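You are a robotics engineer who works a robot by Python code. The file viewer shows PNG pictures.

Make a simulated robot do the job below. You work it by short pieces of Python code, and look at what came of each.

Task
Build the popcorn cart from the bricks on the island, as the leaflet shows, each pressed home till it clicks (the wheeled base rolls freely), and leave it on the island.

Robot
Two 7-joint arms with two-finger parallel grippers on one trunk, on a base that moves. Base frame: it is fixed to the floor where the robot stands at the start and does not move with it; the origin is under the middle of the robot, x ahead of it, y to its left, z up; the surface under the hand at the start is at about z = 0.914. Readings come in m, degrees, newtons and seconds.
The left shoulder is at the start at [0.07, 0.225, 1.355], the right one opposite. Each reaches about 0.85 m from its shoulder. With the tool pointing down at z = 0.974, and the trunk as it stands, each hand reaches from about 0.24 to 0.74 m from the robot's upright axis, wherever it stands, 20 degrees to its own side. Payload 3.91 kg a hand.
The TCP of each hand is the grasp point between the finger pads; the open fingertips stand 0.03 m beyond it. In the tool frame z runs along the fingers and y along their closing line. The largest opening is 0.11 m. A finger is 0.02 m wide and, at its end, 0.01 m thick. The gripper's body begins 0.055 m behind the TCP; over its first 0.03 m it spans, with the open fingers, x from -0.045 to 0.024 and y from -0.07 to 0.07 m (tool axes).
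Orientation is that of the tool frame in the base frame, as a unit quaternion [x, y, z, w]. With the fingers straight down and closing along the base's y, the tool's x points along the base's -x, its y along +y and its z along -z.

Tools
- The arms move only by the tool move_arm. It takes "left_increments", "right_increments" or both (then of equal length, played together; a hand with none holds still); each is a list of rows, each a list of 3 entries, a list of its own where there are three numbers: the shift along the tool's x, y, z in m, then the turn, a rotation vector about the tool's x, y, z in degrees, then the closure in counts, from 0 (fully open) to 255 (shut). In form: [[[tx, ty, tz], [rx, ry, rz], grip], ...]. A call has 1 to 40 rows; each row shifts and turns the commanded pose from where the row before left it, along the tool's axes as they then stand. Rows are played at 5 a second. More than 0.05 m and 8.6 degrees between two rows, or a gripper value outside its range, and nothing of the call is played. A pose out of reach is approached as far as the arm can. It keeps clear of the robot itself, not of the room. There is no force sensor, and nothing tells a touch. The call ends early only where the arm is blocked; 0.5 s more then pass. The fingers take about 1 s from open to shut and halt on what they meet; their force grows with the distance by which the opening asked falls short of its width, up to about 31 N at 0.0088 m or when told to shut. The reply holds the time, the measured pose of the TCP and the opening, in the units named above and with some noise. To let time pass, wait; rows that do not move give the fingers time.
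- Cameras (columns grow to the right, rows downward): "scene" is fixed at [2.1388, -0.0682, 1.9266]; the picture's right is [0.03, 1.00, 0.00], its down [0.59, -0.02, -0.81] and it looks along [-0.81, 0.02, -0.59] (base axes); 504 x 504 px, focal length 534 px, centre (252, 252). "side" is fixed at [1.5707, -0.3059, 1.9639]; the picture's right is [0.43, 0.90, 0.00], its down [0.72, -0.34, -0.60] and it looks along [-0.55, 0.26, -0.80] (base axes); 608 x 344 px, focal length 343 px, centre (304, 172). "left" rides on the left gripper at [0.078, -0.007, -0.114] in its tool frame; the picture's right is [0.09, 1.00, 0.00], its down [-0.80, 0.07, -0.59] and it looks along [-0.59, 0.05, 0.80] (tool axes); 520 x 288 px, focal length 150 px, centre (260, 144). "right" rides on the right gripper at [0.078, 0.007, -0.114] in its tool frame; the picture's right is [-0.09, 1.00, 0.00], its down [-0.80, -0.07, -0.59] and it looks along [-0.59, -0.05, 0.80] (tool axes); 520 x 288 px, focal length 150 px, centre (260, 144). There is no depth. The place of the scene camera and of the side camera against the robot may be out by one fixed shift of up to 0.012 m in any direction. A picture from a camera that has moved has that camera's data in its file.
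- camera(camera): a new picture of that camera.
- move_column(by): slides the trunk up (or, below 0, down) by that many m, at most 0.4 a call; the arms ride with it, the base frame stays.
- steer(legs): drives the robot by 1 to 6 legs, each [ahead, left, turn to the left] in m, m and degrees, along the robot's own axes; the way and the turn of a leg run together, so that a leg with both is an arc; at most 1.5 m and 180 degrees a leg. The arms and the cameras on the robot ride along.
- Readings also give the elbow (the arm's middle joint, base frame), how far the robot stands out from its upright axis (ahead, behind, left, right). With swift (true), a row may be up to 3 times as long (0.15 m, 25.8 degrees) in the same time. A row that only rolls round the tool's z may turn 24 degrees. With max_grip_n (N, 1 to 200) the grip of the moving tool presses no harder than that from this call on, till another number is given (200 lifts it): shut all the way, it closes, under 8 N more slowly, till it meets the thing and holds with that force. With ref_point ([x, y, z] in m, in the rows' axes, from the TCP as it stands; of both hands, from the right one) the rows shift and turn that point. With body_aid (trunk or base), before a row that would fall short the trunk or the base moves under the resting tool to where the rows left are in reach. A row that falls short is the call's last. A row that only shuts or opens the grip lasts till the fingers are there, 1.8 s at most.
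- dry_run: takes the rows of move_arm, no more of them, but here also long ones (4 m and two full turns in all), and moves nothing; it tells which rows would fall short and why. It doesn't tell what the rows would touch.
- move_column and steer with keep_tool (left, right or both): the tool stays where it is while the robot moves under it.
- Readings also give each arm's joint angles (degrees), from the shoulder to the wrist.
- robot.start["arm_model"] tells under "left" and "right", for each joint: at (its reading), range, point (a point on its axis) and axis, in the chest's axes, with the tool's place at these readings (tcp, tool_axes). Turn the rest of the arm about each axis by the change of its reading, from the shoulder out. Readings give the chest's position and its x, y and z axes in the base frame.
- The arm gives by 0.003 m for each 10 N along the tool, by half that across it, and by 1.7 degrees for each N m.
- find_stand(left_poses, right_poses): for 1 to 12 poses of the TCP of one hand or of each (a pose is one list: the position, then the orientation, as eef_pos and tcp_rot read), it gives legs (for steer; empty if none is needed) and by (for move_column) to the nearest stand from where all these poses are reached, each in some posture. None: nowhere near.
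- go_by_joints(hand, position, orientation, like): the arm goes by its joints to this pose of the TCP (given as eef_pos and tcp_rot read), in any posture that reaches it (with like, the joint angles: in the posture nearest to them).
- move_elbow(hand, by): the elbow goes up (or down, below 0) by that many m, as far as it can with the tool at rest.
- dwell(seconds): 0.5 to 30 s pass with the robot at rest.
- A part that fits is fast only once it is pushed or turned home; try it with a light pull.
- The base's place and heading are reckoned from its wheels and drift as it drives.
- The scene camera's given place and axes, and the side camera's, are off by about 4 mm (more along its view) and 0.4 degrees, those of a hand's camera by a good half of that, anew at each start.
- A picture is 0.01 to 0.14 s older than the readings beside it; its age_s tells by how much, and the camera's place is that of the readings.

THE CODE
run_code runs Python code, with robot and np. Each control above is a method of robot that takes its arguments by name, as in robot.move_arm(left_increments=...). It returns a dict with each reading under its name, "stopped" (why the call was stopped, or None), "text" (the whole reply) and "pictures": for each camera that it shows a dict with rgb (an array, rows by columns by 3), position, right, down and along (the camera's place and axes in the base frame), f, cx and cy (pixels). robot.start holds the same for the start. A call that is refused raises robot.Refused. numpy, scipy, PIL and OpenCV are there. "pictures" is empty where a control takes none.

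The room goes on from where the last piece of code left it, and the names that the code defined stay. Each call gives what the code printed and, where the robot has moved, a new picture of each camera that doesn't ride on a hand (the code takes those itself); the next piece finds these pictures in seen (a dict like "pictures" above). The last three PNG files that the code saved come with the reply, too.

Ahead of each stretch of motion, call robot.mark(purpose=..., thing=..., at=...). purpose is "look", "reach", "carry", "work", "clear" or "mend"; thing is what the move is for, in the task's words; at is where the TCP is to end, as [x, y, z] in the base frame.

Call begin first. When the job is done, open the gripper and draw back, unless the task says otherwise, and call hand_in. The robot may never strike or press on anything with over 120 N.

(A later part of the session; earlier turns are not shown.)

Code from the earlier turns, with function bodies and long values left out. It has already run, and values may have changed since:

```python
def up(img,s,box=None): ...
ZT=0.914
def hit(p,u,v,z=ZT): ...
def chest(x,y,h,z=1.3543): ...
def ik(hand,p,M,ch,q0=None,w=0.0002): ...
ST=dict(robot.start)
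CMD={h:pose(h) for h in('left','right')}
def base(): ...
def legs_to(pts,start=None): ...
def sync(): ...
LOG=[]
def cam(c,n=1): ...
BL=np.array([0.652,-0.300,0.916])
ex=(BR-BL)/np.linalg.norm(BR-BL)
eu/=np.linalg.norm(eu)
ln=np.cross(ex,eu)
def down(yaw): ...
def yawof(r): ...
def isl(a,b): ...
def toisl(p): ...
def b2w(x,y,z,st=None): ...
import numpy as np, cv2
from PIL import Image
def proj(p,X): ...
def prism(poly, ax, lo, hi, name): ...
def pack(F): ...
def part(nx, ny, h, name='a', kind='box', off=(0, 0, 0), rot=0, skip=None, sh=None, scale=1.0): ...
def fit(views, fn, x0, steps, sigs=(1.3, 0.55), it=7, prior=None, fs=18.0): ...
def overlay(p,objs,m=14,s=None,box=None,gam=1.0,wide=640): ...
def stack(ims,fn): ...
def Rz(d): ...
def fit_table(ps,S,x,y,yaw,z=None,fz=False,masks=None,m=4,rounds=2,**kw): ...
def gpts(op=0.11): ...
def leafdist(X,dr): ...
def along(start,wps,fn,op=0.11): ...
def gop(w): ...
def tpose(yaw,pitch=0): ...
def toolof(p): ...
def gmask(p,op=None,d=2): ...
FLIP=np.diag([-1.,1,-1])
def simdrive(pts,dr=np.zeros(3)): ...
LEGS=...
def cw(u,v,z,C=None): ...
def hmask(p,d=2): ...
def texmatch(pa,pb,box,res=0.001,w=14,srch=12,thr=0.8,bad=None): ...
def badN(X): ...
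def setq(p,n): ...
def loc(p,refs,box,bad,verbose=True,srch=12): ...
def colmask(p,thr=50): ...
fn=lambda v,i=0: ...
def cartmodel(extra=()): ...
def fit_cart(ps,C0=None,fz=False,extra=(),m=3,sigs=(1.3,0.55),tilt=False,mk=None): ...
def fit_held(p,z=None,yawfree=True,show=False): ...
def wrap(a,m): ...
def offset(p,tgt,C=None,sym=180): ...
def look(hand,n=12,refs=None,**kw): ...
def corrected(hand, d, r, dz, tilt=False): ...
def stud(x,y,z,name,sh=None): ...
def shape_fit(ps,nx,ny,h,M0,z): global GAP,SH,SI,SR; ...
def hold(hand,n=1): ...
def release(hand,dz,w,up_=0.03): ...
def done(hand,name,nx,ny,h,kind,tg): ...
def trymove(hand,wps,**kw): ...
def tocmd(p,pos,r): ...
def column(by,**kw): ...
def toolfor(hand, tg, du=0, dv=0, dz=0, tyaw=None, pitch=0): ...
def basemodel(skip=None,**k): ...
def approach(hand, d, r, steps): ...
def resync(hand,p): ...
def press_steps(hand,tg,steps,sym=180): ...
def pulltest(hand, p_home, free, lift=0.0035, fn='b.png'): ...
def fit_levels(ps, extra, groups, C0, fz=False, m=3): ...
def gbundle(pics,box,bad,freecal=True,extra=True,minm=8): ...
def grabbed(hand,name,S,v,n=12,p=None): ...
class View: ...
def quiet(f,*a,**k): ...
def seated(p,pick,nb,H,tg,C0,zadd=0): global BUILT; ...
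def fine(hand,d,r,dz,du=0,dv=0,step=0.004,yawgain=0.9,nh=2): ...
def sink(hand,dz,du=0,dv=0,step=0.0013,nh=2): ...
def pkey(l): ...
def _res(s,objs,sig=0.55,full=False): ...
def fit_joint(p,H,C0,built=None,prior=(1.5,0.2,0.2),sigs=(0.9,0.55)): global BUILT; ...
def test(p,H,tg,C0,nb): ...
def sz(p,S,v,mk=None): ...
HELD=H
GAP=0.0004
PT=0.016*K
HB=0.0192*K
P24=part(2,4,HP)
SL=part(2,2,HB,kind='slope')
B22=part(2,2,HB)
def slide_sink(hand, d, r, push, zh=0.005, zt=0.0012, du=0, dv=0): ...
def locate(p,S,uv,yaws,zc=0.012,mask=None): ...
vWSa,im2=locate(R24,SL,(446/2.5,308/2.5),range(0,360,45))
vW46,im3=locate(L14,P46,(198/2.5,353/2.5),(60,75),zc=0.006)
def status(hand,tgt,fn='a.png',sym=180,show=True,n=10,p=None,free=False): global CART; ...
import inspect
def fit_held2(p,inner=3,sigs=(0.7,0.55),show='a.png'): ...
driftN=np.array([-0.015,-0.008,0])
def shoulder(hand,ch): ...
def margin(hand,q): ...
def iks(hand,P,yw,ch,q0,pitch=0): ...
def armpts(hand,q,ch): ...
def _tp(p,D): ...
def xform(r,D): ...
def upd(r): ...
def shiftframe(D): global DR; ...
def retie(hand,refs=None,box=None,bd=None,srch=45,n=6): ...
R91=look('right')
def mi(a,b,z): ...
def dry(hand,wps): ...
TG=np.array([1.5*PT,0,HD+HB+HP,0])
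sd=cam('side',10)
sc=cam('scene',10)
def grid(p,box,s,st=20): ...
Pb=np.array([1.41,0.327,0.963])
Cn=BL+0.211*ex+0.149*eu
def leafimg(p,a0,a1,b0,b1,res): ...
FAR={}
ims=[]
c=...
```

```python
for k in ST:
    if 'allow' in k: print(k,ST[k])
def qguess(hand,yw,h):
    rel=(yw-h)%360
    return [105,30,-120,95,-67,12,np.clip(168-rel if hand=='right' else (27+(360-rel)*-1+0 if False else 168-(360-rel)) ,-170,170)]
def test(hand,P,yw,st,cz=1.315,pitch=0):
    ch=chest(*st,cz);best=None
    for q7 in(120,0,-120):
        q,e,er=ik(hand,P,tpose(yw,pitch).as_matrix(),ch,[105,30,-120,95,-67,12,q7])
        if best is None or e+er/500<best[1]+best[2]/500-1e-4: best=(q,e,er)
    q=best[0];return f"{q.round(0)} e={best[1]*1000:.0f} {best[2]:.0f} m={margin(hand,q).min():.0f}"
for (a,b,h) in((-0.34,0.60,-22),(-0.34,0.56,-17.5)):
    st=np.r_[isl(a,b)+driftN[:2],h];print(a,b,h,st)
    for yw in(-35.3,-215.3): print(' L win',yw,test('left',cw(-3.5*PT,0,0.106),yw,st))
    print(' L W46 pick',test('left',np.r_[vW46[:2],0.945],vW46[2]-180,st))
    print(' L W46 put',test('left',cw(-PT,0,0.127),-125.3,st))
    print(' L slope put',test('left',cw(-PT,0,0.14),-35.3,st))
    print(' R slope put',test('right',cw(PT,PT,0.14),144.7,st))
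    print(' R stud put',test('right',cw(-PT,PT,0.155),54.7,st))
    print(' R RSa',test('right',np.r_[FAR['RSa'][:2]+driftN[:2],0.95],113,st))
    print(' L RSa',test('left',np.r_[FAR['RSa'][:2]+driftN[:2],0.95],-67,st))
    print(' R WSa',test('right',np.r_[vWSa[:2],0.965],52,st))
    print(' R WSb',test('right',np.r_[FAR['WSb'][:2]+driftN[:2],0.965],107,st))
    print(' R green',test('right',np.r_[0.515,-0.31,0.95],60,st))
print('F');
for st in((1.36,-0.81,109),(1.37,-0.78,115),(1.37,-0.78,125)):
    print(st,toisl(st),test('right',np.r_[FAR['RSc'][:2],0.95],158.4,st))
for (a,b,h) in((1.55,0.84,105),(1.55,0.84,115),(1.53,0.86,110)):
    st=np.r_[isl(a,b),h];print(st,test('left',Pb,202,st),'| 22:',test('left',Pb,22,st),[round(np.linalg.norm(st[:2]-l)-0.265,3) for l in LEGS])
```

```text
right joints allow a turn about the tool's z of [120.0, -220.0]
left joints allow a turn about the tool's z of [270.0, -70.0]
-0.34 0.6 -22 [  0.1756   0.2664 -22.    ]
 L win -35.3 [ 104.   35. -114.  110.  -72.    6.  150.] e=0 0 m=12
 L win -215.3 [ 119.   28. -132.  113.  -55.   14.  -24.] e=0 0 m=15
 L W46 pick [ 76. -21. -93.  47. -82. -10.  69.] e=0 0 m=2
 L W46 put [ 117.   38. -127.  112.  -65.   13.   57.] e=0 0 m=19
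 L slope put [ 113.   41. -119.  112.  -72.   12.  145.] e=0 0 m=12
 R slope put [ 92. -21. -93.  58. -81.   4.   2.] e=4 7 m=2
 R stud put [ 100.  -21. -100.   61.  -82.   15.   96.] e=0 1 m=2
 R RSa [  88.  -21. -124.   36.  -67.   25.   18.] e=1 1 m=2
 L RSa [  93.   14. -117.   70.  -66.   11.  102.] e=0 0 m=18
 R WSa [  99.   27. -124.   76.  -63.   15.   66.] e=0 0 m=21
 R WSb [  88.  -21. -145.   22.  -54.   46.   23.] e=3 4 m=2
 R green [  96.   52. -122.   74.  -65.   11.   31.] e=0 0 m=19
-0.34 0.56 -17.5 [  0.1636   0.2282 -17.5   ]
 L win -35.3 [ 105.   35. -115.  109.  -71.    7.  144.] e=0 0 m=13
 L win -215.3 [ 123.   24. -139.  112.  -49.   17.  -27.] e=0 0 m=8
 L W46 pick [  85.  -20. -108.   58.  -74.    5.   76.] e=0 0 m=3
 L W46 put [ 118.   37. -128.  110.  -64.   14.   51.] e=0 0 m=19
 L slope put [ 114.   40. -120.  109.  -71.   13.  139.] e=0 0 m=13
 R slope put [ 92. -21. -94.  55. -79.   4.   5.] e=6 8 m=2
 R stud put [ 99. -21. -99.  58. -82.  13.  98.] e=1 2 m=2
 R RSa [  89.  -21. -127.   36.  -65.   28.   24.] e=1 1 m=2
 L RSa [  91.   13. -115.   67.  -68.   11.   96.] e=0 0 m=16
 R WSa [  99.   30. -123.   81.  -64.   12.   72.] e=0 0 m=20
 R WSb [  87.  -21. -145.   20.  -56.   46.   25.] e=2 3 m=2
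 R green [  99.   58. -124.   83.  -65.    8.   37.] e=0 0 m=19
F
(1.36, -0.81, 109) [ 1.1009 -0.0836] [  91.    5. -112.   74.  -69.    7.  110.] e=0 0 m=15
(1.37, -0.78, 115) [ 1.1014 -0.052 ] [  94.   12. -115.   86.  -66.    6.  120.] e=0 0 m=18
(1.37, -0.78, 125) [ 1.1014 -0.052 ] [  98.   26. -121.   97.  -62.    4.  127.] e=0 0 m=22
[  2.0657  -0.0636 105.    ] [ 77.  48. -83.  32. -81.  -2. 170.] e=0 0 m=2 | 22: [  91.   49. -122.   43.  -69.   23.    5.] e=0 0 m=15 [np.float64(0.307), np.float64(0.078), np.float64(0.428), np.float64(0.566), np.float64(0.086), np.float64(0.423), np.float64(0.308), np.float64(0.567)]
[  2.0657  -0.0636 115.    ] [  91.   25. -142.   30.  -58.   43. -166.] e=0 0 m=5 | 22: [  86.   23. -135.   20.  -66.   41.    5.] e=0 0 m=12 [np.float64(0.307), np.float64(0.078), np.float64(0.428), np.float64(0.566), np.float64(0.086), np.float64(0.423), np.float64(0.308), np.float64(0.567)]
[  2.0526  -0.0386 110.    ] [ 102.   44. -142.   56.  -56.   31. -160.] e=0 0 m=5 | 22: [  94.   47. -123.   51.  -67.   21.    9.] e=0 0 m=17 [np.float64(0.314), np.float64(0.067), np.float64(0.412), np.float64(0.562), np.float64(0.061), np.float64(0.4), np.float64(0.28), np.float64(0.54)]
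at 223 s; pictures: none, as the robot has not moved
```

```python
Z3=np.zeros(3)
for nm,yws in(('RSc',(158.4,-21.6)),('RSd',(163,-17)),('RSb',(154.4,-25.6))):
    for yw in yws: print(nm,yw,[round(leafdist(down(yw).apply(gpts(0.06))+np.r_[FAR[nm][:2],z],Z3),3) for z in(0.95,0.99,1.03,1.1)])
for st in((1.36,-0.81,100),(1.37,-0.78,95),(1.40,-0.77,100)):
    print(st,toisl(st),test('left',np.r_[FAR['RSc'][:2],0.95],158.4,st),test('left',np.r_[FAR['RSc'][:2],0.95],-21.6,st),'RSd',test('left',np.r_[FAR['RSd'][:2],0.95],-17,st),test('left',np.r_[FAR['RSd'][:2],0.95],163,st))
for (a,b,h) in((1.54,0.85,185),(1.54,0.85,195),(1.54,0.85,205)):
    st=np.r_[isl(a,b),h];print(st,test('right',Pb,202,st),test('right',Pb+[0.1,-0.03,0.08],202,st))
for (a,b,h) in((-0.35,0.78,-17.5),(-0.34,0.73,-17.5)):
    st=np.r_[isl(a,b)+driftN[:2],h];print(a,b,h,st)
    print(' R win',test('right',cw(-3.5*PT,0,0.106),144.7,st))
    print(' R W46 pick',test('right',np.r_[vW46[:2],0.945],vW46[2],st))
    for yw in(-35.3,144.7): print(' L slope put',test('left',cw(PT,PT,0.14),yw,st))
    print(' R slope put',test('right',cw(PT,PT,0.14),144.7,st))
    print(' R RSa',test('right',np.r_[FAR['RSa'][:2]+driftN[:2],0.95],113,st))
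    print(' R WSa',test('right',np.r_[vWSa[:2],0.965],52,st),test('right',np.r_[vWSa[:2],0.965],232,st))
    print(' R WSb',test('right',np.r_[FAR['WSb'][:2]+driftN[:2],0.965],107,st))
    print(' R green',test('right',np.r_[0.515,-0.31,0.95],60,st))
```

```text
RSc 158.4 [np.float64(0.058), np.float64(0.058), np.float64(0.049), np.float64(0.047)]
RSc -21.6 [np.float64(0.056), np.float64(0.038), np.float64(0.021), np.float64(0.038)]
RSd 163 [np.float64(0.088), np.float64(0.101), np.float64(0.115), np.float64(0.114)]
RSd -17 [np.float64(0.088), np.float64(0.101), np.float64(0.115), np.float64(0.114)]
RSb 154.4 [np.float64(0.062), np.float64(0.07), np.float64(0.082), np.float64(0.11)]
RSb -25.6 [np.float64(0.062), np.float64(0.07), np.float64(0.082), np.float64(0.11)]
(1.36, -0.81, 100) [ 1.1009 -0.0836] [ 108.    9. -138.   89.  -46.   18. -132.] e=0 0 m=9 [  98.   16. -122.   86.  -61.   10.   39.] e=0 0 m=23 RSd [  84.   -8. -145.   17.  -54.   46.   19.] e=4 5 m=2 [ 71.  -5. -10.   6. -32. -75. 101.] e=0 0 m=4
(1.37, -0.78, 95) [ 1.1014 -0.052 ] [ 114.   16. -145.  102.  -40.   14. -126.] e=0 0 m=2 [ 102.   27. -126.  100.  -59.    6.   44.] e=0 0 m=21 RSd [  91.    8. -132.   38.  -62.   33.   16.] e=0 0 m=15 [ 79.   2. -74.   5. -80. -16. 158.] e=0 0 m=3
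(1.4, -0.77, 100) [ 1.127  -0.0335] [ 114.   14. -145.  101.  -39.   15. -130.] e=0 0 m=2 [ 104.   24. -129.   98.  -56.    8.   41.] e=0 0 m=18 RSd [  92.    2. -145.   37.  -52.   43.   22.] e=0 0 m=2 [  92.    2. -145.   37.  -52.   43. -158.] e=0 0 m=2
[  2.0592  -0.0511 185.    ] [  91.   32. -128.   36.  -66.   30.   83.] e=0 0 m=18 [ 114.   55. -128.   84.  -73.   15.  100.] e=0 0 m=11
[  2.0592  -0.0511 195.    ] [  95.   54. -124.   53.  -67.   20.   85.] e=0 0 m=17 [ 117.   76. -125.   91.  -82.    6.   97.] e=0 0 m=2
[  2.0592  -0.0511 205.    ] [ 101.   73. -127.   61.  -68.   15.   84.] e=0 0 m=16 [ 38.  98. -46.  97. -82.   5.  95.] e=0 0 m=2
-0.35 0.78 -17.5 [  0.2201   0.4411 -17.5   ]
 R win [ 111.   21. -122.  103.  -62.   14.    8.] e=0 0 m=22
 R W46 pick [ 103.   66. -128.   99.  -64.    1.   35.] e=0 0 m=19
 L slope put [ 105.   10. -108.   91.  -74.   14.  154.] e=0 0 m=10
 L slope put [ 110.    8. -114.   93.  -68.   19.  -24.] e=0 0 m=16
 R slope put [ 111.   10. -116.   95.  -67.   19.   12.] e=0 0 m=17
 R RSa [ 100.   14. -133.   71.  -54.   22.   20.] e=0 0 m=14
 R WSa [  97.   48. -123.   64.  -67.   16.   39.] e=0 0 m=17 [ 105.   44. -140.   68.  -57.   24. -134.] e=0 0 m=7
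 R WSb [  94.    8. -138.   41.  -58.   37.    8.] e=0 0 m=9
 R green [  84.   46. -130.   22.  -65.   38.   -1.] e=0 0 m=17
-0.34 0.73 -17.5 [  0.2146   0.3904 -17.5   ]
 R win [ 104.   15. -113.   99.  -69.   11.   11.] e=0 0 m=15
 R W46 pick [ 101.   63. -125.  105.  -64.   -1.   43.] e=0 0 m=20
 L slope put [ 105.   19. -108.  100.  -75.   12.  152.] e=0 0 m=9
 L slope put [ 117.   15. -122.  103.  -61.   20.  -22.] e=0 0 m=23
 R slope put [ 107.    3. -110.   89.  -71.   18.   14.] e=0 0 m=13
 R RSa [  96.   10. -123.   68.  -62.   17.   20.] e=0 0 m=22
 R WSa [  98.   48. -122.   74.  -66.   13.   47.] e=0 0 m=18 [  27.    3.   25.   82.  -26. -110.  111.] e=0 0 m=5
 R WSb [  96.    4. -138.   45.  -56.   36.   15.] e=0 0 m=9
 R green [  93.   59. -125.   51.  -65.   21.    9.] e=0 0 m=19
at 223 s; pictures: none, as the robot has not moved
```

```python
for st in((1.36,-0.81,100),(1.40,-0.78,105),(1.45,-0.74,115),(1.50,-0.75,120)):
    ch=chest(*st,1.315)
    for z in(0.95,0.99):
        q,e,er=ik('left',np.r_[FAR['RSc'][:2],z],down(-21.6).as_matrix(),ch,[105,20,-120,90,-63,12,40]);X,P_=armpts('left',q,ch)
        print(st,toisl(st).round(3),q.round(0),round(e,4),'arm axis to leaflet',[round(leafdist(X[12*i:12*i+12],Z3),3) for i in range(5)],'legs',round(min(np.linalg.norm(np.array(st[:2])-l) for l in LEGS)-0.265,3))
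print(b2w(0,0,0),[(h,(Rz(-base()[2])@(CMD[h][0]-np.r_[base()[:2],0])).round(3),round(wrap(yawof(CMD[h][1])-base()[2],360),1)) for h in CMD])
```

```text
(1.36, -0.81, 100) [ 1.101 -0.084] [  98.   16. -122.   86.  -61.   10.   39.] 0.0 arm axis to leaflet [np.float64(0.391), np.float64(0.256), np.float64(0.102), np.float64(0.102), np.float64(0.105)] legs 0.2
(1.36, -0.81, 100) [ 1.101 -0.084] [ 103.   17. -121.   89.  -64.   13.   40.] 0.0 arm axis to leaflet [np.float64(0.396), np.float64(0.279), np.float64(0.13), np.float64(0.1), np.float64(0.1)] legs 0.2
(1.4, -0.78, 105) [ 1.13  -0.043] [  99.   18. -123.   90.  -60.    9.   36.] 0.0 arm axis to leaflet [np.float64(0.388), np.float64(0.259), np.float64(0.103), np.float64(0.102), np.float64(0.105)] legs 0.153
(1.4, -0.78, 105) [ 1.13  -0.043] [ 104.   19. -121.   93.  -63.   12.   37.] 0.0 arm axis to leaflet [np.float64(0.394), np.float64(0.282), np.float64(0.13), np.float64(0.1), np.float64(0.1)] legs 0.153
(1.45, -0.74, 115) [1.166 0.01 ] [  99.   14. -123.   90.  -60.    9.   29.] 0.0 arm axis to leaflet [np.float64(0.4), np.float64(0.268), np.float64(0.108), np.float64(0.103), np.float64(0.105)] legs 0.093
(1.45, -0.74, 115) [1.166 0.01 ] [ 102.   17. -117.   93.  -66.   10.   29.] 0.0 arm axis to leaflet [np.float64(0.403), np.float64(0.286), np.float64(0.132), np.float64(0.1), np.float64(0.1)] legs 0.093
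(1.5, -0.75, 120) [1.216 0.016] [  98.   10. -124.   80.  -60.   13.   20.] 0.0 arm axis to leaflet [np.float64(0.438), np.float64(0.285), np.float64(0.117), np.float64(0.104), np.float64(0.105)] legs 0.081
(1.5, -0.75, 120) [1.216 0.016] [ 101.   13. -119.   83.  -65.   14.   19.] 0.0 arm axis to leaflet [np.float64(0.442), np.float64(0.303), np.float64(0.139), np.float64(0.1), np.float64(0.1)] legs 0.081
[0.1989 0.1883 0.    ] [('left', array([0.358, 0.199, 1.11 ]), np.float64(-69.9)), ('right', array([ 0.419, -0.255,  1.024]), np.float64(101.7))]
at 223 s; pictures: none, as the robot has not moved
```

```python
robot.mark(purpose='clear',thing='red window',at=b2w(0.39,-0.17,1.10).tolist())
w=release('right',0.003,0.023,0.04)
w+=[(b2w(0.39,-0.19,1.10),down(base()[2]+75),gop(0.05))]
r=trymove('right',w)
done('right','red window',1,4,2*HB,'win',TG)
R97=look('right');v,e,o=fit_cart([R97]);CART=v[:3].copy();print(CART,e)
stack([overlay(R97['q'],o,gam=0.7,m=6,wide=600)],'a.png')
dn=np.r_[driftN[:2],0]
route=[(-0.01,-0.45,45),(0.30,-0.88,60),(1.05,-1.07,85),tuple(np.array([1.42,-0.79,108])+dn)]
simdrive(route,driftN)
```

```text
right t 225.7 stopped None pos [0.6086 0.3199 1.101 ] err [-4.6  2.6  1. ] rot err [-0.08 -0.35 -0.03] open 0.0503 q [125.2, 47.2, -119.6, 125.8, -74.5, 16.8, 89.9]
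loc 137 505 n [-1.83 -1.76 -0.36  0.1   0.1   0.12] res 0.07 tool [0.6079 0.3191 1.1015] -cmd [-5.23  1.83  1.48] [-0.05 -0.41  0.08]
[ 0.6605  0.2723 54.8283] 10.787725893200887
leaflet, counter-to-axis, cabinet-to-base, stool legs-to-base
[[0.159 0.295 0.03  0.891]
 [0.214 0.306 0.072 0.821]
 [0.235 0.413 0.215 0.479]
 [0.075 0.261 0.151 0.131]]
at 226 s; pictures: scene, side, a.png
```

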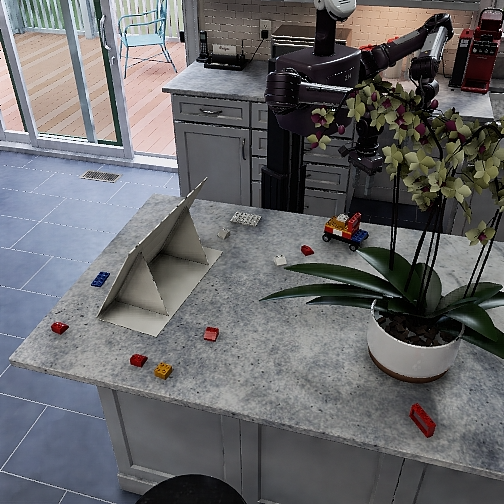

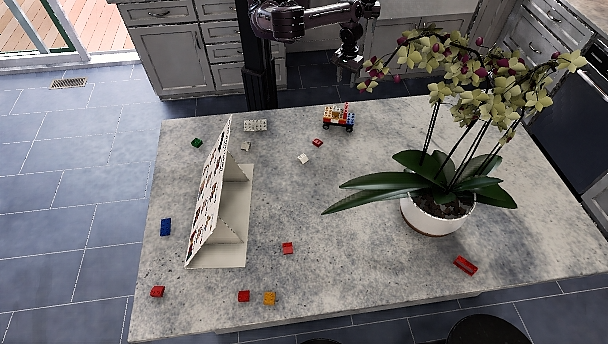

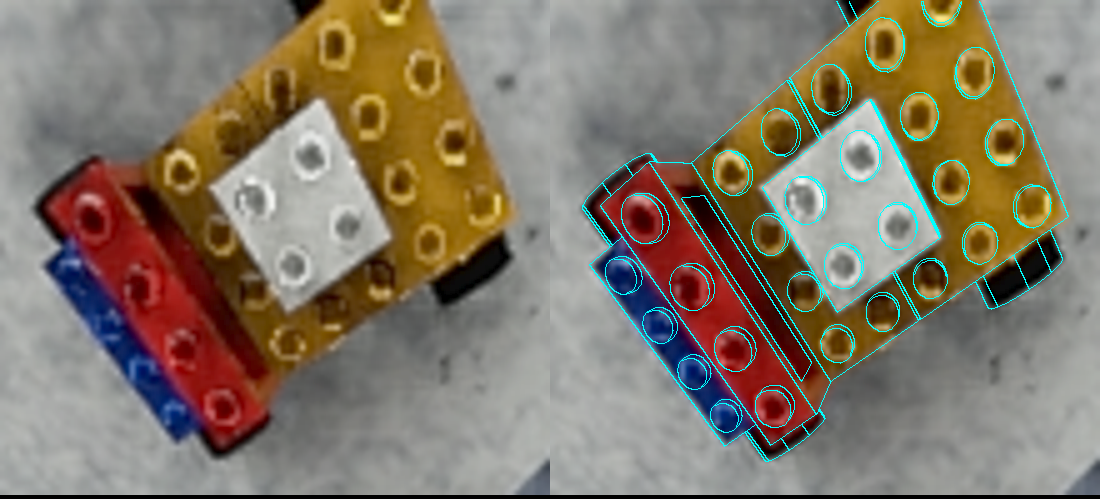

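```python
def drive(pts,k=0.975,**kw):
    lg=[[l[0]*k,l[1]*k,l[2]] for l in legs_to(pts)];r=upd(robot.steer(legs=lg,**kw));sync();print('drive',r['clock'],r['stopped'],base().round(4),'aim',np.round(pts[-1],3))
    if r['stopped']: print(r['text'])
    return r
route=[(-0.05,-0.45,45),(0.30,-0.89,60),(1.05,-1.08,85),tuple(np.array([1.43,-0.80,105])+dn)]
simdrive(route,driftN)
robot.mark(purpose='reach',thing='red slope',at=np.r_[FAR['RSc'][:2]+driftN[:2],0.95].tolist())
r=drive(route)
L60=cam('left',10);R98=cam('right',10);stack([np.array(up(L60['rgb'],2)),np.array(up(R98['rgb'],2))],'a.png')
```

```text
leaflet, counter-to-axis, cabinet-to-base, stool legs-to-base
[[0.18  0.296 0.031 0.898]
 [0.235 0.332 0.099 0.826]
 [0.244 0.422 0.225 0.489]
 [0.083 0.272 0.16  0.135]]
drive 238.7 None [  1.3707  -0.8018 105.3712] aim [  1.415  -0.808 105.   ]
at 239 s; pictures: scene, side, a.png
```

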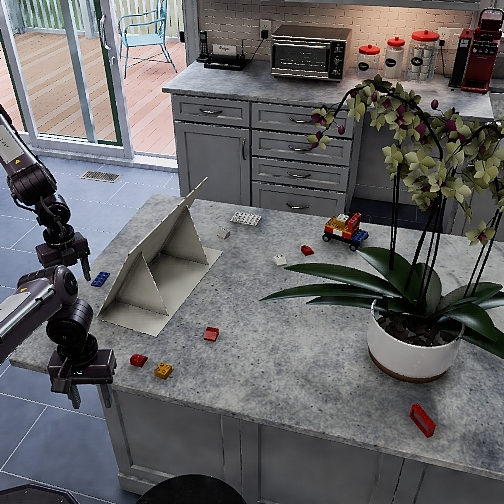

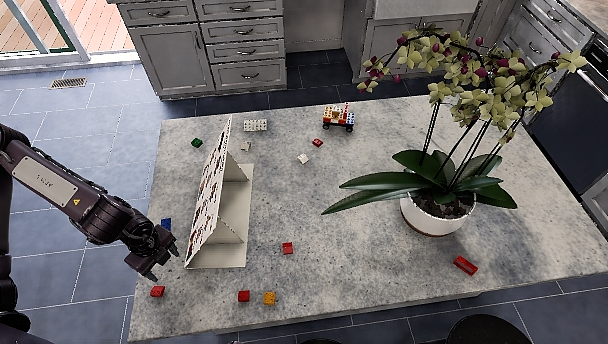

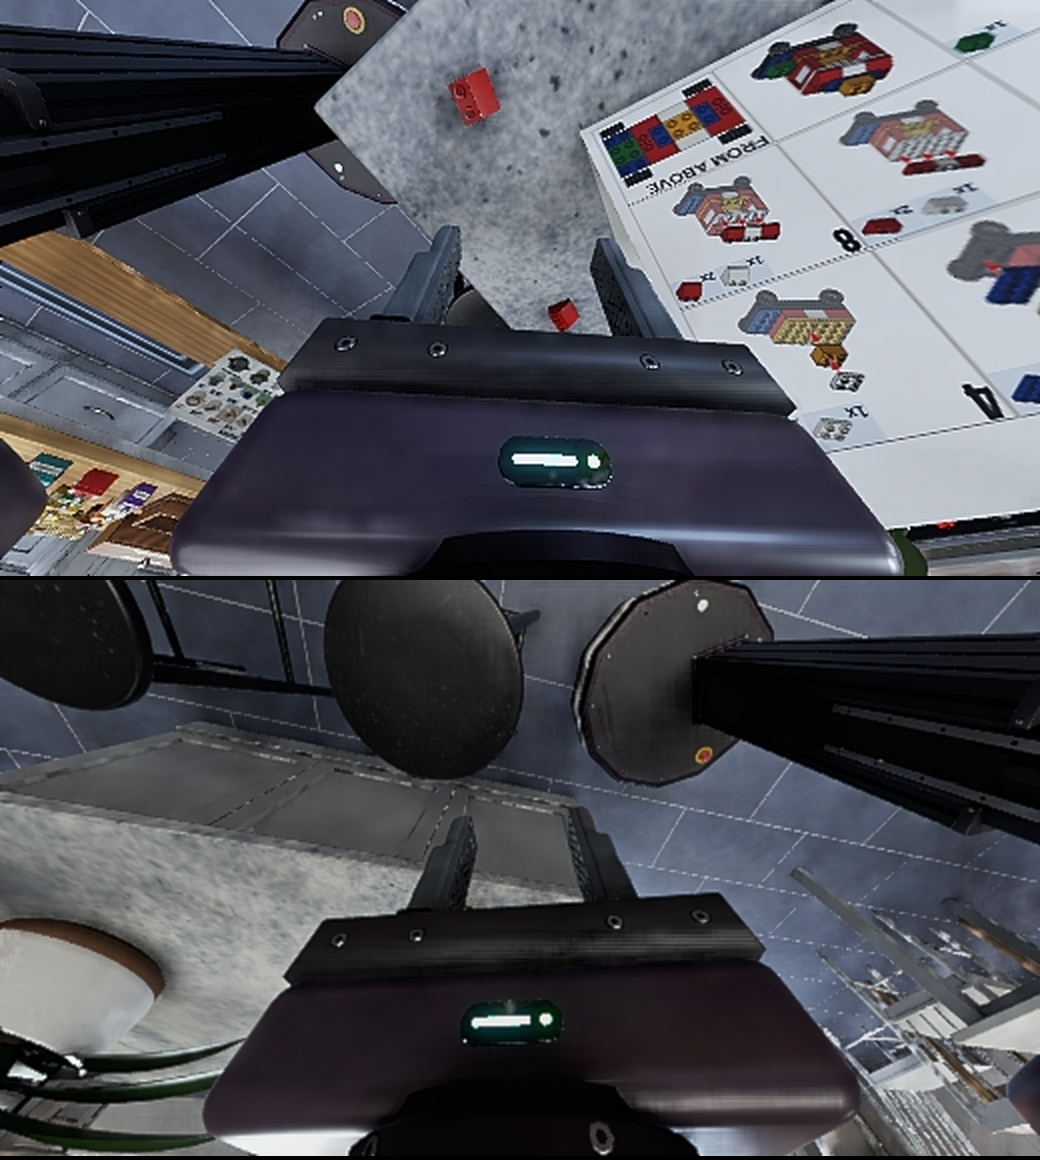

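```python
sd2=cam('side',8);sc2=cam('scene',8)
for a,b,bx in((sd,sd2,(195,110,262,215)),(sc,sc2,(120,185,225,340))):
    A=a['rgb'][bx[1]:bx[3],bx[0]:bx[2]].mean(2).astype(np.float32);B=b['rgb'][bx[1]:bx[3],bx[0]:bx[2]].mean(2).astype(np.float32)
    print(cv2.phaseCorrelate(A,B))
setq(L60,np.zeros(6))
v1,im1=locate(L60,SL,(237,48),[154],zc=0.012);v2,im2=locate(L60,SL,(282,157),[158],zc=0.012)
print(v1-FAR['RSb']-dn,v2-FAR['RSc']-dn);stack([im1,im2],'a.png')
print([ (p_['id'],p_['cam'],'q' in p_,np.round(toolof(p_)[0],2).tolist()) for p_ in LOG[:25] if p_['cam'] in('left','right')])
```

```text
((-0.037019796093886725, -0.03959348550305464), 0.9525299675057455)
((0.03296214670471187, -0.019092310962108172), 0.9217452345071016)
[(np.float64(7.4), [1.064, -0.5823, 151.7103])]
[(np.float64(8.7), [1.1859, -0.3515, 159.9603])]
[ 0.005  -0.0149 -2.7184] [ 0.0023 -0.0146  1.5394]
[(0, 'left', False, [0.56, -0.36, 1.25]), (1, 'right', False, [0.87, -0.71, 1.33]), (2, 'right', False, [0.84, -0.4, 1.13]), (3, 'right', False, [0.84, -0.4, 1.13]), (4, 'right', False, [1.0, -0.36, 1.18]), (7, 'right', False, [0.88, -0.67, 1.27]), (8, 'left', True, [1.1, -0.37, 1.25]), (9, 'right', False, [1.54, -0.31, 1.27]), (12, 'left', True, [1.15, -0.44, 0.98]), (15, 'left', True, [1.08, -0.51, 0.99]), (16, 'right', True, [1.53, -0.31, 1.27]), (17, 'left', False, [1.08, -0.51, 0.95]), (18, 'left', True, [1.08, -0.51, 0.95]), (19, 'left', True, [1.08, -0.51, 1.1]), (20, 'right', True, [1.33, -0.21, 1.13]), (21, 'right', True, [1.28, -0.14, 0.97]), (22, 'right', False, [1.28, -0.14, 0.94]), (23, 'right', False, [1.28, -0.14, 0.94]), (24, 'right', False, [1.4, -0.38, 1.1])]
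at 239 s; pictures: a.png
```

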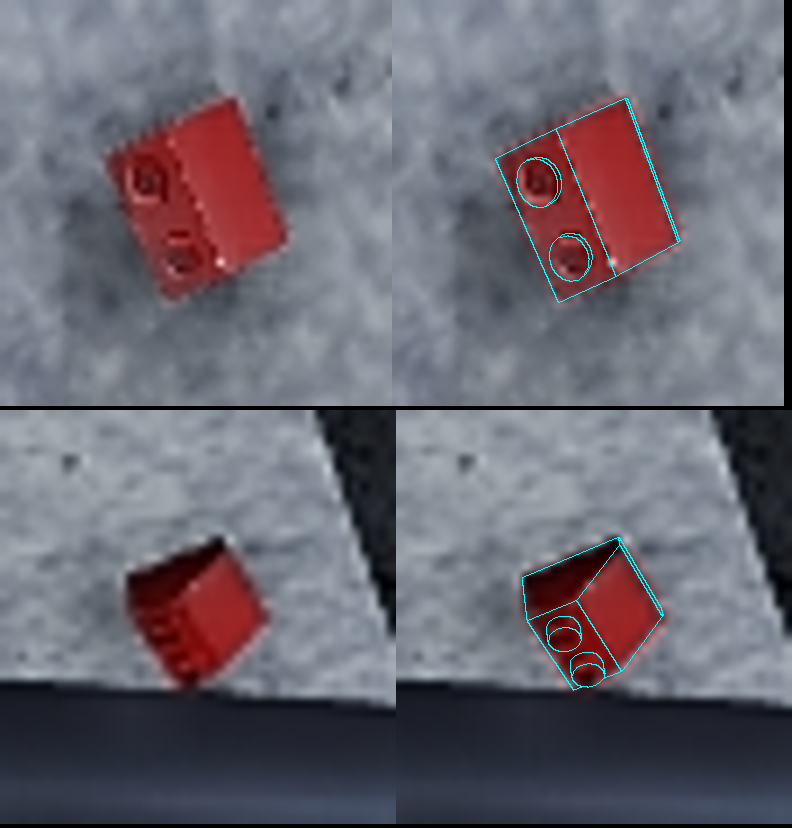

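```python
def tie(cur,tgt,th):
    shiftframe(np.r_[np.array(tgt[:2])-Rz(th)[:2,:2]@np.array(cur[:2]),th])
tie((v1+v2)/2,(FAR['RSb']+FAR['RSc'])/2+dn,-0.5)
L61=cam('left',10);setq(L61,np.zeros(6))
print('BR seen',hit(L61['q'],290.5,65,ZT+0.002),'model',BL+0.422*ex+driftN)
print(proj(L61['q'],np.array([BL+driftN+0.422*ex+b*eu for b in(0,0.1,0.2,0.25)])).round(0))
vC,_=locate(L61,SL,(282,157),[158],zc=0.012);vC[2]=159
p0,r0=CMD['left'];print(p0,yawof(r0),CMD['right'][0],base())
g=gop(0.052);ph=np.r_[vC[:2],0.985]
wps=[(np.r_[1.19,-0.47,1.07],down(12),g),(np.r_[1.215,-0.37,1.005],down(-15),g),(ph,down(vC[2]-180),g,0.025),(ph,down(vC[2]-180),g)]
print(along(CMD['left'],wps,lambda X:leafdist(X,driftN),0.06),dry('left',wps))
```

```text
BR seen [ 1.0187 -0.4792  0.916 ] model [ 1.0214 -0.4822  0.916 ]
[[288.  65.]
 [308. 107.]
 [336. 169.]
 [356. 212.]]
[(np.float64(8.8), [1.1832, -0.3374, 159.419])]
[ 1.0756 -0.496   1.1103] 34.78064021499642 [ 1.4409 -0.3698  1.1038] [  1.3641  -0.7891 104.8712]
[np.float64(0.05), np.float64(0.03), np.float64(0.024), np.float64(0.04)] every row is in reach
at 239 s; pictures: scene, side
```

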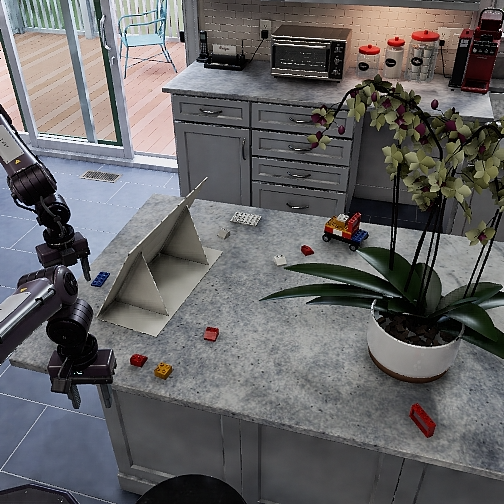

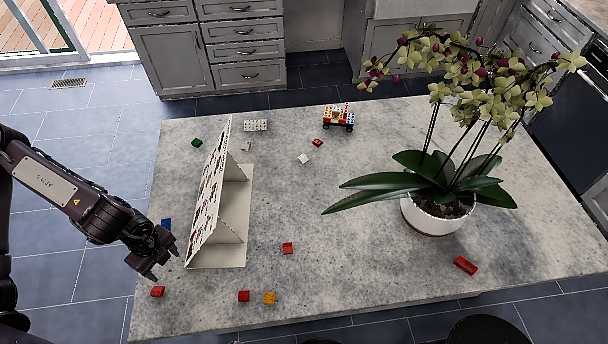

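```python
ph=np.r_[vC[:2]+[0.002,0],0.977]
wps=[(np.r_[1.19,-0.485,1.06],down(25),g),(np.r_[1.24,-0.385,1.0],down(2),g),(np.r_[1.215,-0.34,0.983],down(-15),g),(ph,down(vC[2]-180),g,0.02),(ph,down(vC[2]-180),g)]
cl=along(CMD['left'],wps,lambda X:leafdist(X,driftN),0.06);print(cl)
if min(cl)>=0.04:
    r=trymove('left',wps)
    L62=cam('left',12);setq(L62,np.zeros(6));up(L62['rgb'],2).save('b.png')
    v,e,o=fit_table([L62['q']],SL,*vC,masks=[gmask(L62)]);print(v,e)
    v2,e,o=fit_table([L62['q']],SL,*v,fz=True,masks=[gmask(L62)]);print(v2,e,L62['tool'][0]);stack([overlay(L62['q'],o,wide=500)],'a.png')
```

```text
[np.float64(0.051), np.float64(0.058), np.float64(0.042), np.float64(0.043), np.float64(0.045)]
left t 242.0 stopped None pos [ 1.1893 -0.3363  0.9772] err [4.1 1.1 0.2] rot err [0.04 0.22 0.09] open 0.0518 q [107.4, 11.1, -127.9, 92.1, -55.1, 15.5, 44.4]
[  1.1832  -0.3351 158.5532] 9.746583084359873
[  1.1852  -0.3353 158.1387   0.9084] 9.269620554004236 [ 1.1882 -0.3352  0.9759]
at 242 s; pictures: scene, side, b.png, a.png
```

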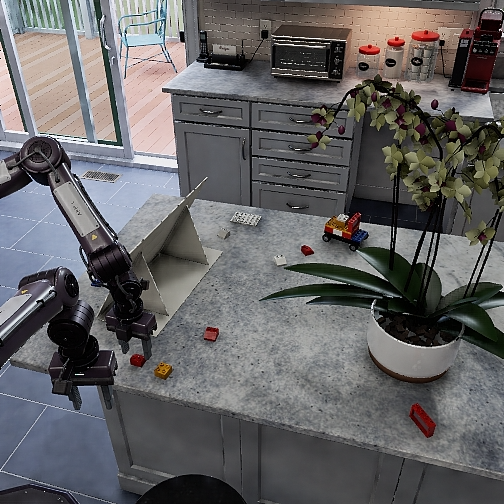

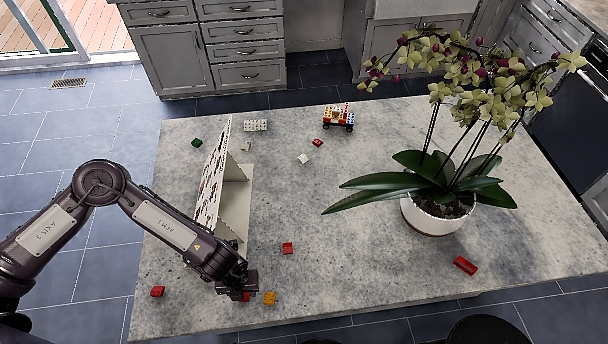

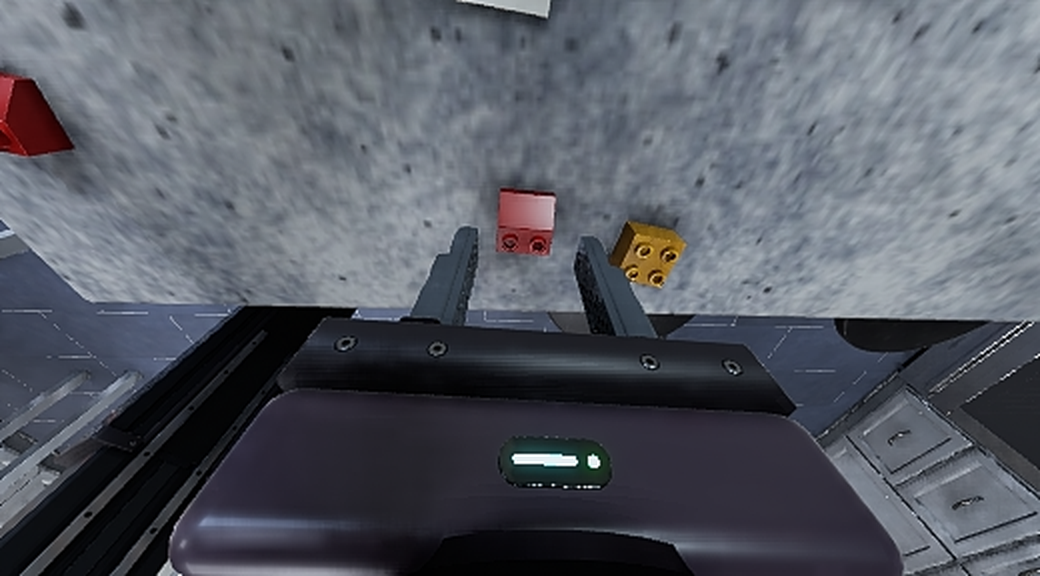

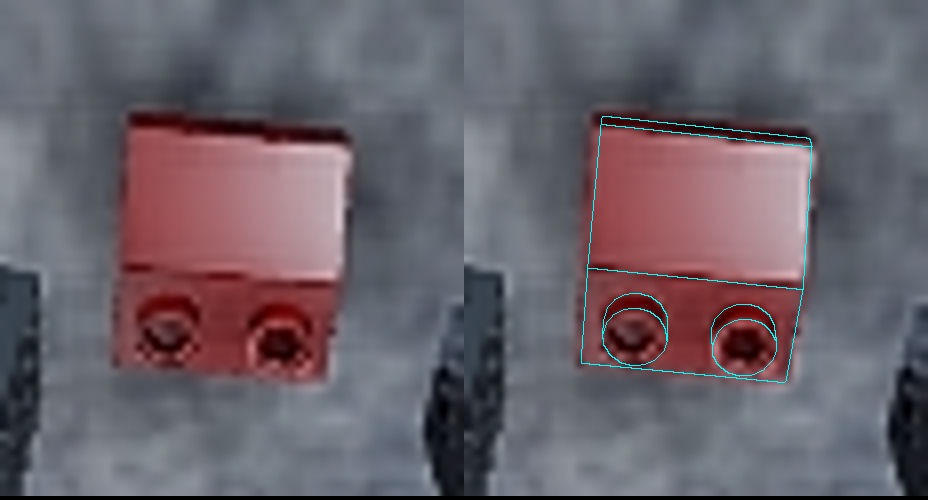

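```python
FB=(0.92,1.36,-0.68,-0.08)
def badF(X):
    Y=X-driftN;a=toisl(Y);Y=Y-BL
    return not(0.3<a[0]<0.865 and a[1]>0.02) or (-0.04<Y@ex<0.455 and -0.035<Y@np.cross([0,0,1],ex)<0.22)
loc(L62,[L61],FB,badF)
v,e,o=fit_table([L62['q']],SL,*vC,masks=[gmask(L62)]);print(v,e);vC=v
pc,rc=tocmd(L62,np.r_[v[:2],ZT+0.030+0.007],down(v[2]-180))
r=trymove('left',[(pc+[0,0,0.01],rc,gop(0.048),0.01),(pc,rc,gop(0.046),0.006),(pc,rc,gop(0.046)),(pc,rc,255)])
L63=cam('left',12);loc(L63,[L62,L61],FB,badF)
pt,Mt=L63['tool'];t=Mt.T@(np.r_[v[:2],ZT]-pt);print(t);t[1]=0
HELD['left']=dict(name='red slope',S=SL,M=FLIP@Rz(180),t=t,pick=L63)
print(fit_held(L63)[1]);M_,t_=fit_held2(L63,inner=4)
```

```text
loc 143 90 n [-0.34 -2.64  1.59  0.03 -0.17 -0.07] res 0.04 tool [ 1.1878 -0.3379  0.9775] -cmd [ 2.66 -0.53  0.51] [0.03 0.12 0.06]
[  1.1835  -0.3378 158.1866] 9.571373886461238
left t 243.9 stopped None pos [ 1.1833 -0.3353  0.9497] err [ 2.5  1.9 -0.8] rot err [-0.04  0.36  0.04] open 0.0304 q [102.8, 11.2, -127.9, 89.3, -54.9, 12.5, 41.2]
loc 144 292 n [ 0.16 -2.37  0.01  0.08 -0.07 -0.05] res 0.05 tool [ 1.1827 -0.3368  0.9513] -cmd [1.85 0.47 0.78] [0.01 0.29 0.02]
[-0.0013 -0.0006  0.0373]
held t [-2.25  0.38 37.26] dyaw 0.29 rms 8.4
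[-0.0023  0.0004  0.0373]
held t [-2.38  0.48 37.26] dyaw 0.08 rms 8.9
at 244 s; pictures: scene, side, a.png
```

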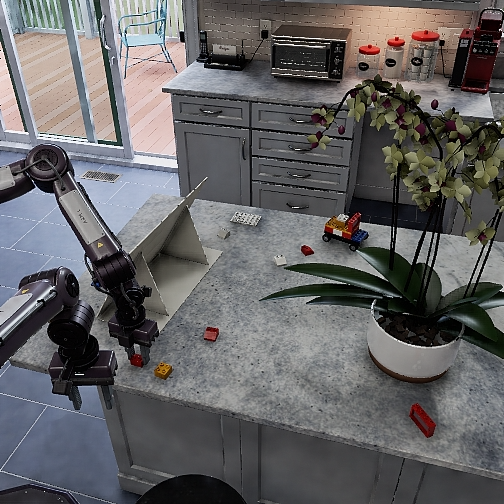

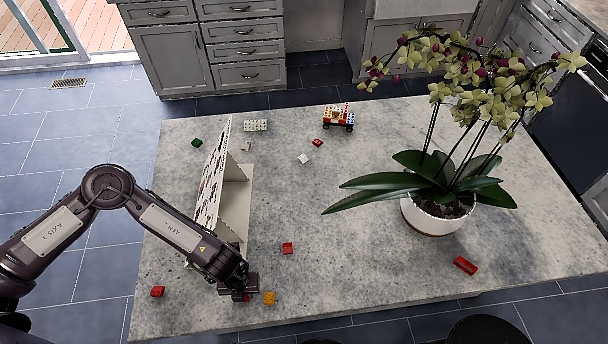

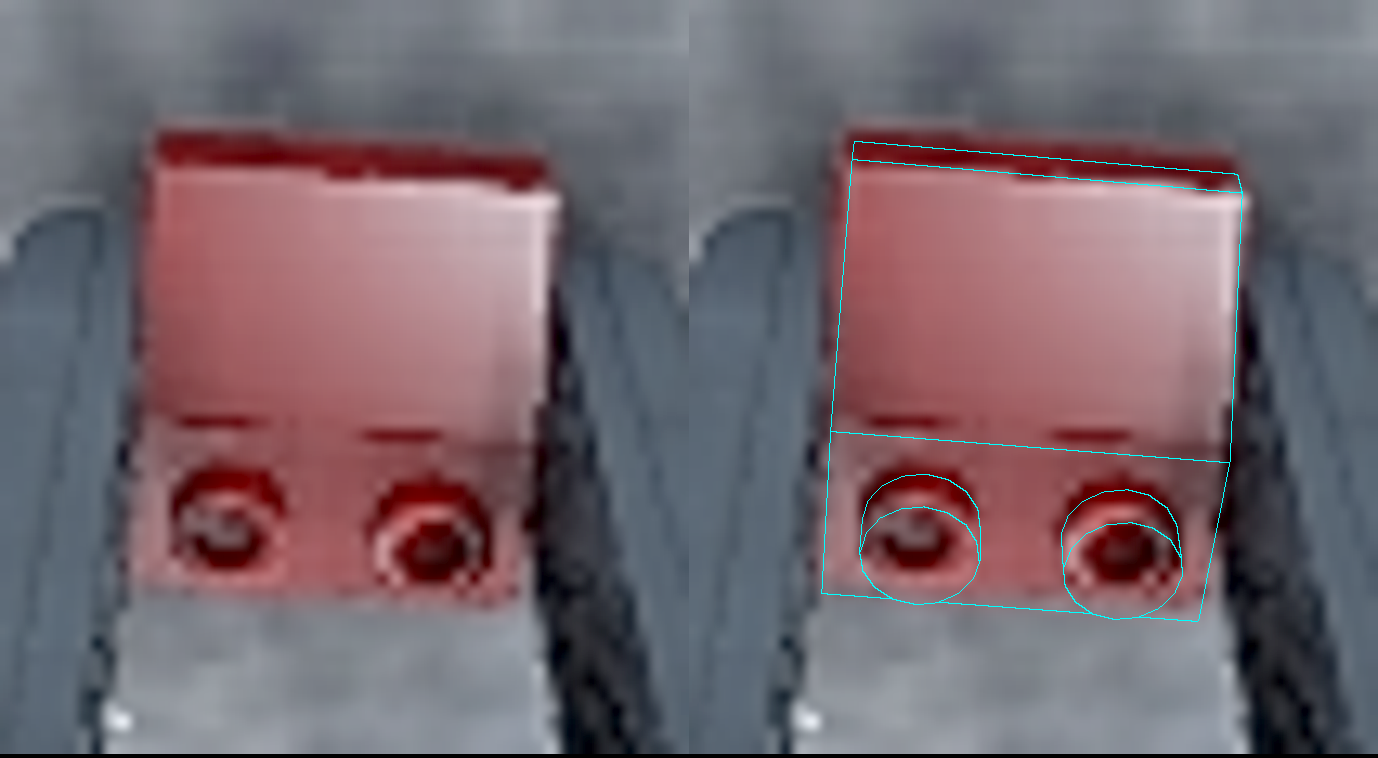

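```python
print(np.unique(SL[0]['V'].round(5),axis=0),SL[0]['lab'],SL[1]['V'].min(0),SL[1]['V'].max(0))
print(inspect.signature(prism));
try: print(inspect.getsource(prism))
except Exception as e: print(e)
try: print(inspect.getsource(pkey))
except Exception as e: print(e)
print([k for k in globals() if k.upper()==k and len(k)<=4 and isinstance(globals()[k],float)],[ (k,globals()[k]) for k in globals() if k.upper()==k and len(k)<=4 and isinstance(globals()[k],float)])
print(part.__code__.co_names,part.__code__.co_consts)
```

```text
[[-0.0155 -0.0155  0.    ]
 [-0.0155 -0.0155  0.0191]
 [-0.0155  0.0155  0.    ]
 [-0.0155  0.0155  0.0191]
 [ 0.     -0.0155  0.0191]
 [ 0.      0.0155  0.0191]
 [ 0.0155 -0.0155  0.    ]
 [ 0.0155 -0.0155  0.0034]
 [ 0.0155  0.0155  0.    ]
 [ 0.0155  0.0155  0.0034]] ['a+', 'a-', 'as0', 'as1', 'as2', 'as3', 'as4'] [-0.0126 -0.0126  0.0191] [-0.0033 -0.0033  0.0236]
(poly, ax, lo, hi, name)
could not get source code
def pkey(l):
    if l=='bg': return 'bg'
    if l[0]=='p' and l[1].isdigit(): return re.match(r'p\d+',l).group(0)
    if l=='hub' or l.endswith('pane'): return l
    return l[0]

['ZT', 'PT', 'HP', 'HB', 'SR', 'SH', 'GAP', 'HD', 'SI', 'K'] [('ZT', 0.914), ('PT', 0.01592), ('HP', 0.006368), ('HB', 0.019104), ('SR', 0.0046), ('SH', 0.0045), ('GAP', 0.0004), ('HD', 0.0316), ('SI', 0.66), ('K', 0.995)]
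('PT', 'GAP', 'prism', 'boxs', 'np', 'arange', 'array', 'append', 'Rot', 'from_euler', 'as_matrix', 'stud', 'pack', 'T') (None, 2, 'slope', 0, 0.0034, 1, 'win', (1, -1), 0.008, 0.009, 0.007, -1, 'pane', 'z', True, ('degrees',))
at 244 s; pictures: none, as the robot has not moved
```

```python
part0=part if 'part0' not in globals() else part0
LIP=[0.0034,0.0]
def part(nx,ny,h,name='a',kind='box',off=(0,0,0),rot=0,skip=None,sh=None,scale=1.0,lip=None):
    S=part0(nx,ny,h,name,kind,off=off,rot=rot,skip=skip,sh=sh,scale=scale)
    if kind=='slope':
        lp,rx=LIP if lip is None else lip;w=PT-GAP
        s=pack(prism(np.array([(-w,0),(w,0),(w,lp),(rx,h),(-w,h)]),1,-w,w,name));R_=Rz(rot);o=np.array(off,float)
        s0=dict(S[0]);s0.update(V=s['V']@R_.T+o,ix=s['ix'],N=s['N']@R_.T,P0=s['P0']@R_.T+o,lab=s['lab']);S=[s0]+S[1:]
    return S
T_=part(2,2,HB,'a','slope',off=(0.01,0.02,0.03),rot=30);T0=part0(2,2,HB,'a','slope',off=(0.01,0.02,0.03),rot=30)
print(np.abs(np.unique(T_[0]['V'].round(5),axis=0)-np.unique(T0[0]['V'].round(5),axis=0)).max(),np.unique(T_[0]['N'].round(2),axis=0).tolist(),np.unique(T0[0]['N'].round(2),axis=0).tolist())
def slopefit(q,v0,mask):
    fn=lambda v,i=0:[(part(2,2,HB,'a','slope',lip=(v[3],v[4])),Rz(v[2]),np.array([v[0],v[1],ZT]))]
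    v=np.r_[v0,0.0055,0];v,e=fit([View(q,fn(v),m=4,mask=mask)],fn,v,[3e-4,3e-4,.5,5e-4,3e-4],sigs=(0.9,0.55));print(v.round(5),e);return overlay(q,fn(v),m=6,wide=350)
ims=[slopefit(L62['q'],vC,gmask(L62)),slopefit(L63['q'],vC,gmask(L63,d=1))]
vB,_=locate(L61,SL,(237,48),[154]);ims.append(slopefit(L61['q'],vB,gmask(L61)))
vB2,_=locate(L62,SL,(12,58),[154]);ims.append(slopefit(L62['q'],vB2,gmask(L62)))
vA,_=locate(R91,SL,(176,78),[113]);ims.append(slopefit(R91['q'],vA,gmask(R91)));print(vA)
stack(ims,'a.png')
```

```text
0.015519999999999999 [[-0.0, 0.0, 0.0]] [[-0.0, 0.0, 0.0]]
[  1.1837  -0.3379 159.1785   0.0096  -0.0049] 12.679992580744297
[  1.1838  -0.3367 156.6544   0.0093  -0.0047] 11.801162659850235
[(np.float64(7.5), [1.0593, -0.567, 151.4506])]
[  1.0599  -0.5689 145.6012   0.0094   0.0153] 10.037493006453644
[(np.float64(9.7), [1.0643, -0.5544, 165.0212])]
[  1.0611  -0.5601 138.2472   0.005    0.003 ] 10.935778146859814
[(np.float64(6.4), [0.7267, 0.1406, 112.946])]
[  0.7265   0.14   116.1653  -0.0039   0.0075] 8.202971937605295
[  0.7267   0.1406 112.946 ]
at 244 s; pictures: a.png
```

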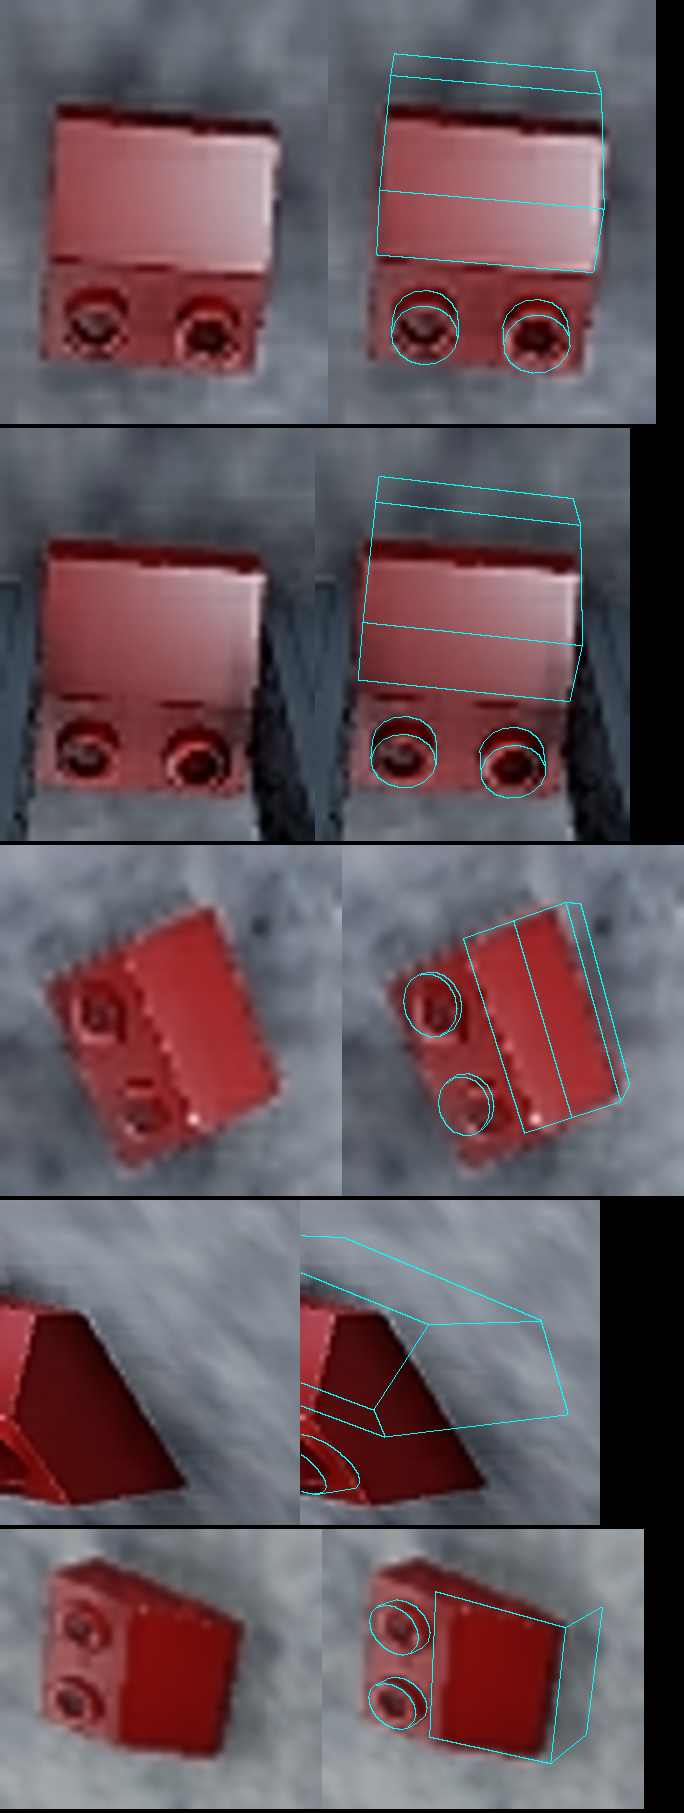

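```python
def part(nx,ny,h,name='a',kind='box',off=(0,0,0),rot=0,skip=None,sh=None,scale=1.0,lip=None):
    S=part0(nx,ny,h,name,kind,off=off,rot=rot,skip=skip,sh=sh,scale=scale)
    if kind=='slope':
        lp,rx=LIP if lip is None else lip;w=PT-GAP
        s=pack(prism(np.array([(-w,0),(w,0),(w,lp),(rx,h),(-w,h)])[::-1,::-1],1,-w,w,name));R_=Rz(rot);o=np.array(off,float)
        s0=dict(S[0]);s0.update(V=s['V']@R_.T+o,ix=s['ix'],N=s['N']@R_.T,P0=s['P0']@R_.T+o,lab=s['lab']);S=[s0]+S[1:]
    return S
T_=part(2,2,HB,'a','slope',off=(0.01,0.02,0.03),rot=30)
print(np.abs(np.unique(T_[0]['V'].round(5),axis=0)-np.unique(T0[0]['V'].round(5),axis=0)).max(),(T_[0]['N']/np.linalg.norm(T_[0]['N'],axis=1)[:,None]).round(2).tolist(),(T0[0]['N']/np.linalg.norm(T0[0]['N'],axis=1)[:,None]).round(2).tolist())
ims=[slopefit(L62['q'],vC,gmask(L62)),slopefit(L63['q'],vC,gmask(L63,d=1))]
ims.append(slopefit(L61['q'],vB,gmask(L61)))
ims.append(slopefit(R91['q'],vA,gmask(R91)))
stack(ims,'a.png')
```

```text
0.0 [[-0.5, 0.87, 0.0], [0.5, -0.87, 0.0], [0.0, 0.0, 1.0], [0.62, 0.36, 0.7], [0.87, 0.5, 0.0], [0.0, 0.0, -1.0], [-0.87, -0.5, 0.0]] [[-0.5, 0.87, 0.0], [0.5, -0.87, 0.0], [-0.87, -0.5, 0.0], [0.0, -0.0, 1.0], [0.62, 0.36, 0.7], [0.87, 0.5, 0.0], [-0.0, 0.0, -1.0]]
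[  1.1835  -0.3378 158.5051   0.0039   0.0014] 8.712802533010194
[  1.184   -0.337  158.0153   0.0056   0.0022] 7.503748903360297
[  1.0594  -0.5671 151.1708   0.0028   0.0003] 7.540450507277434
[  0.7266   0.1406 113.1175   0.0056  -0.0007] 6.361812084799793
at 244 s; pictures: a.png
```

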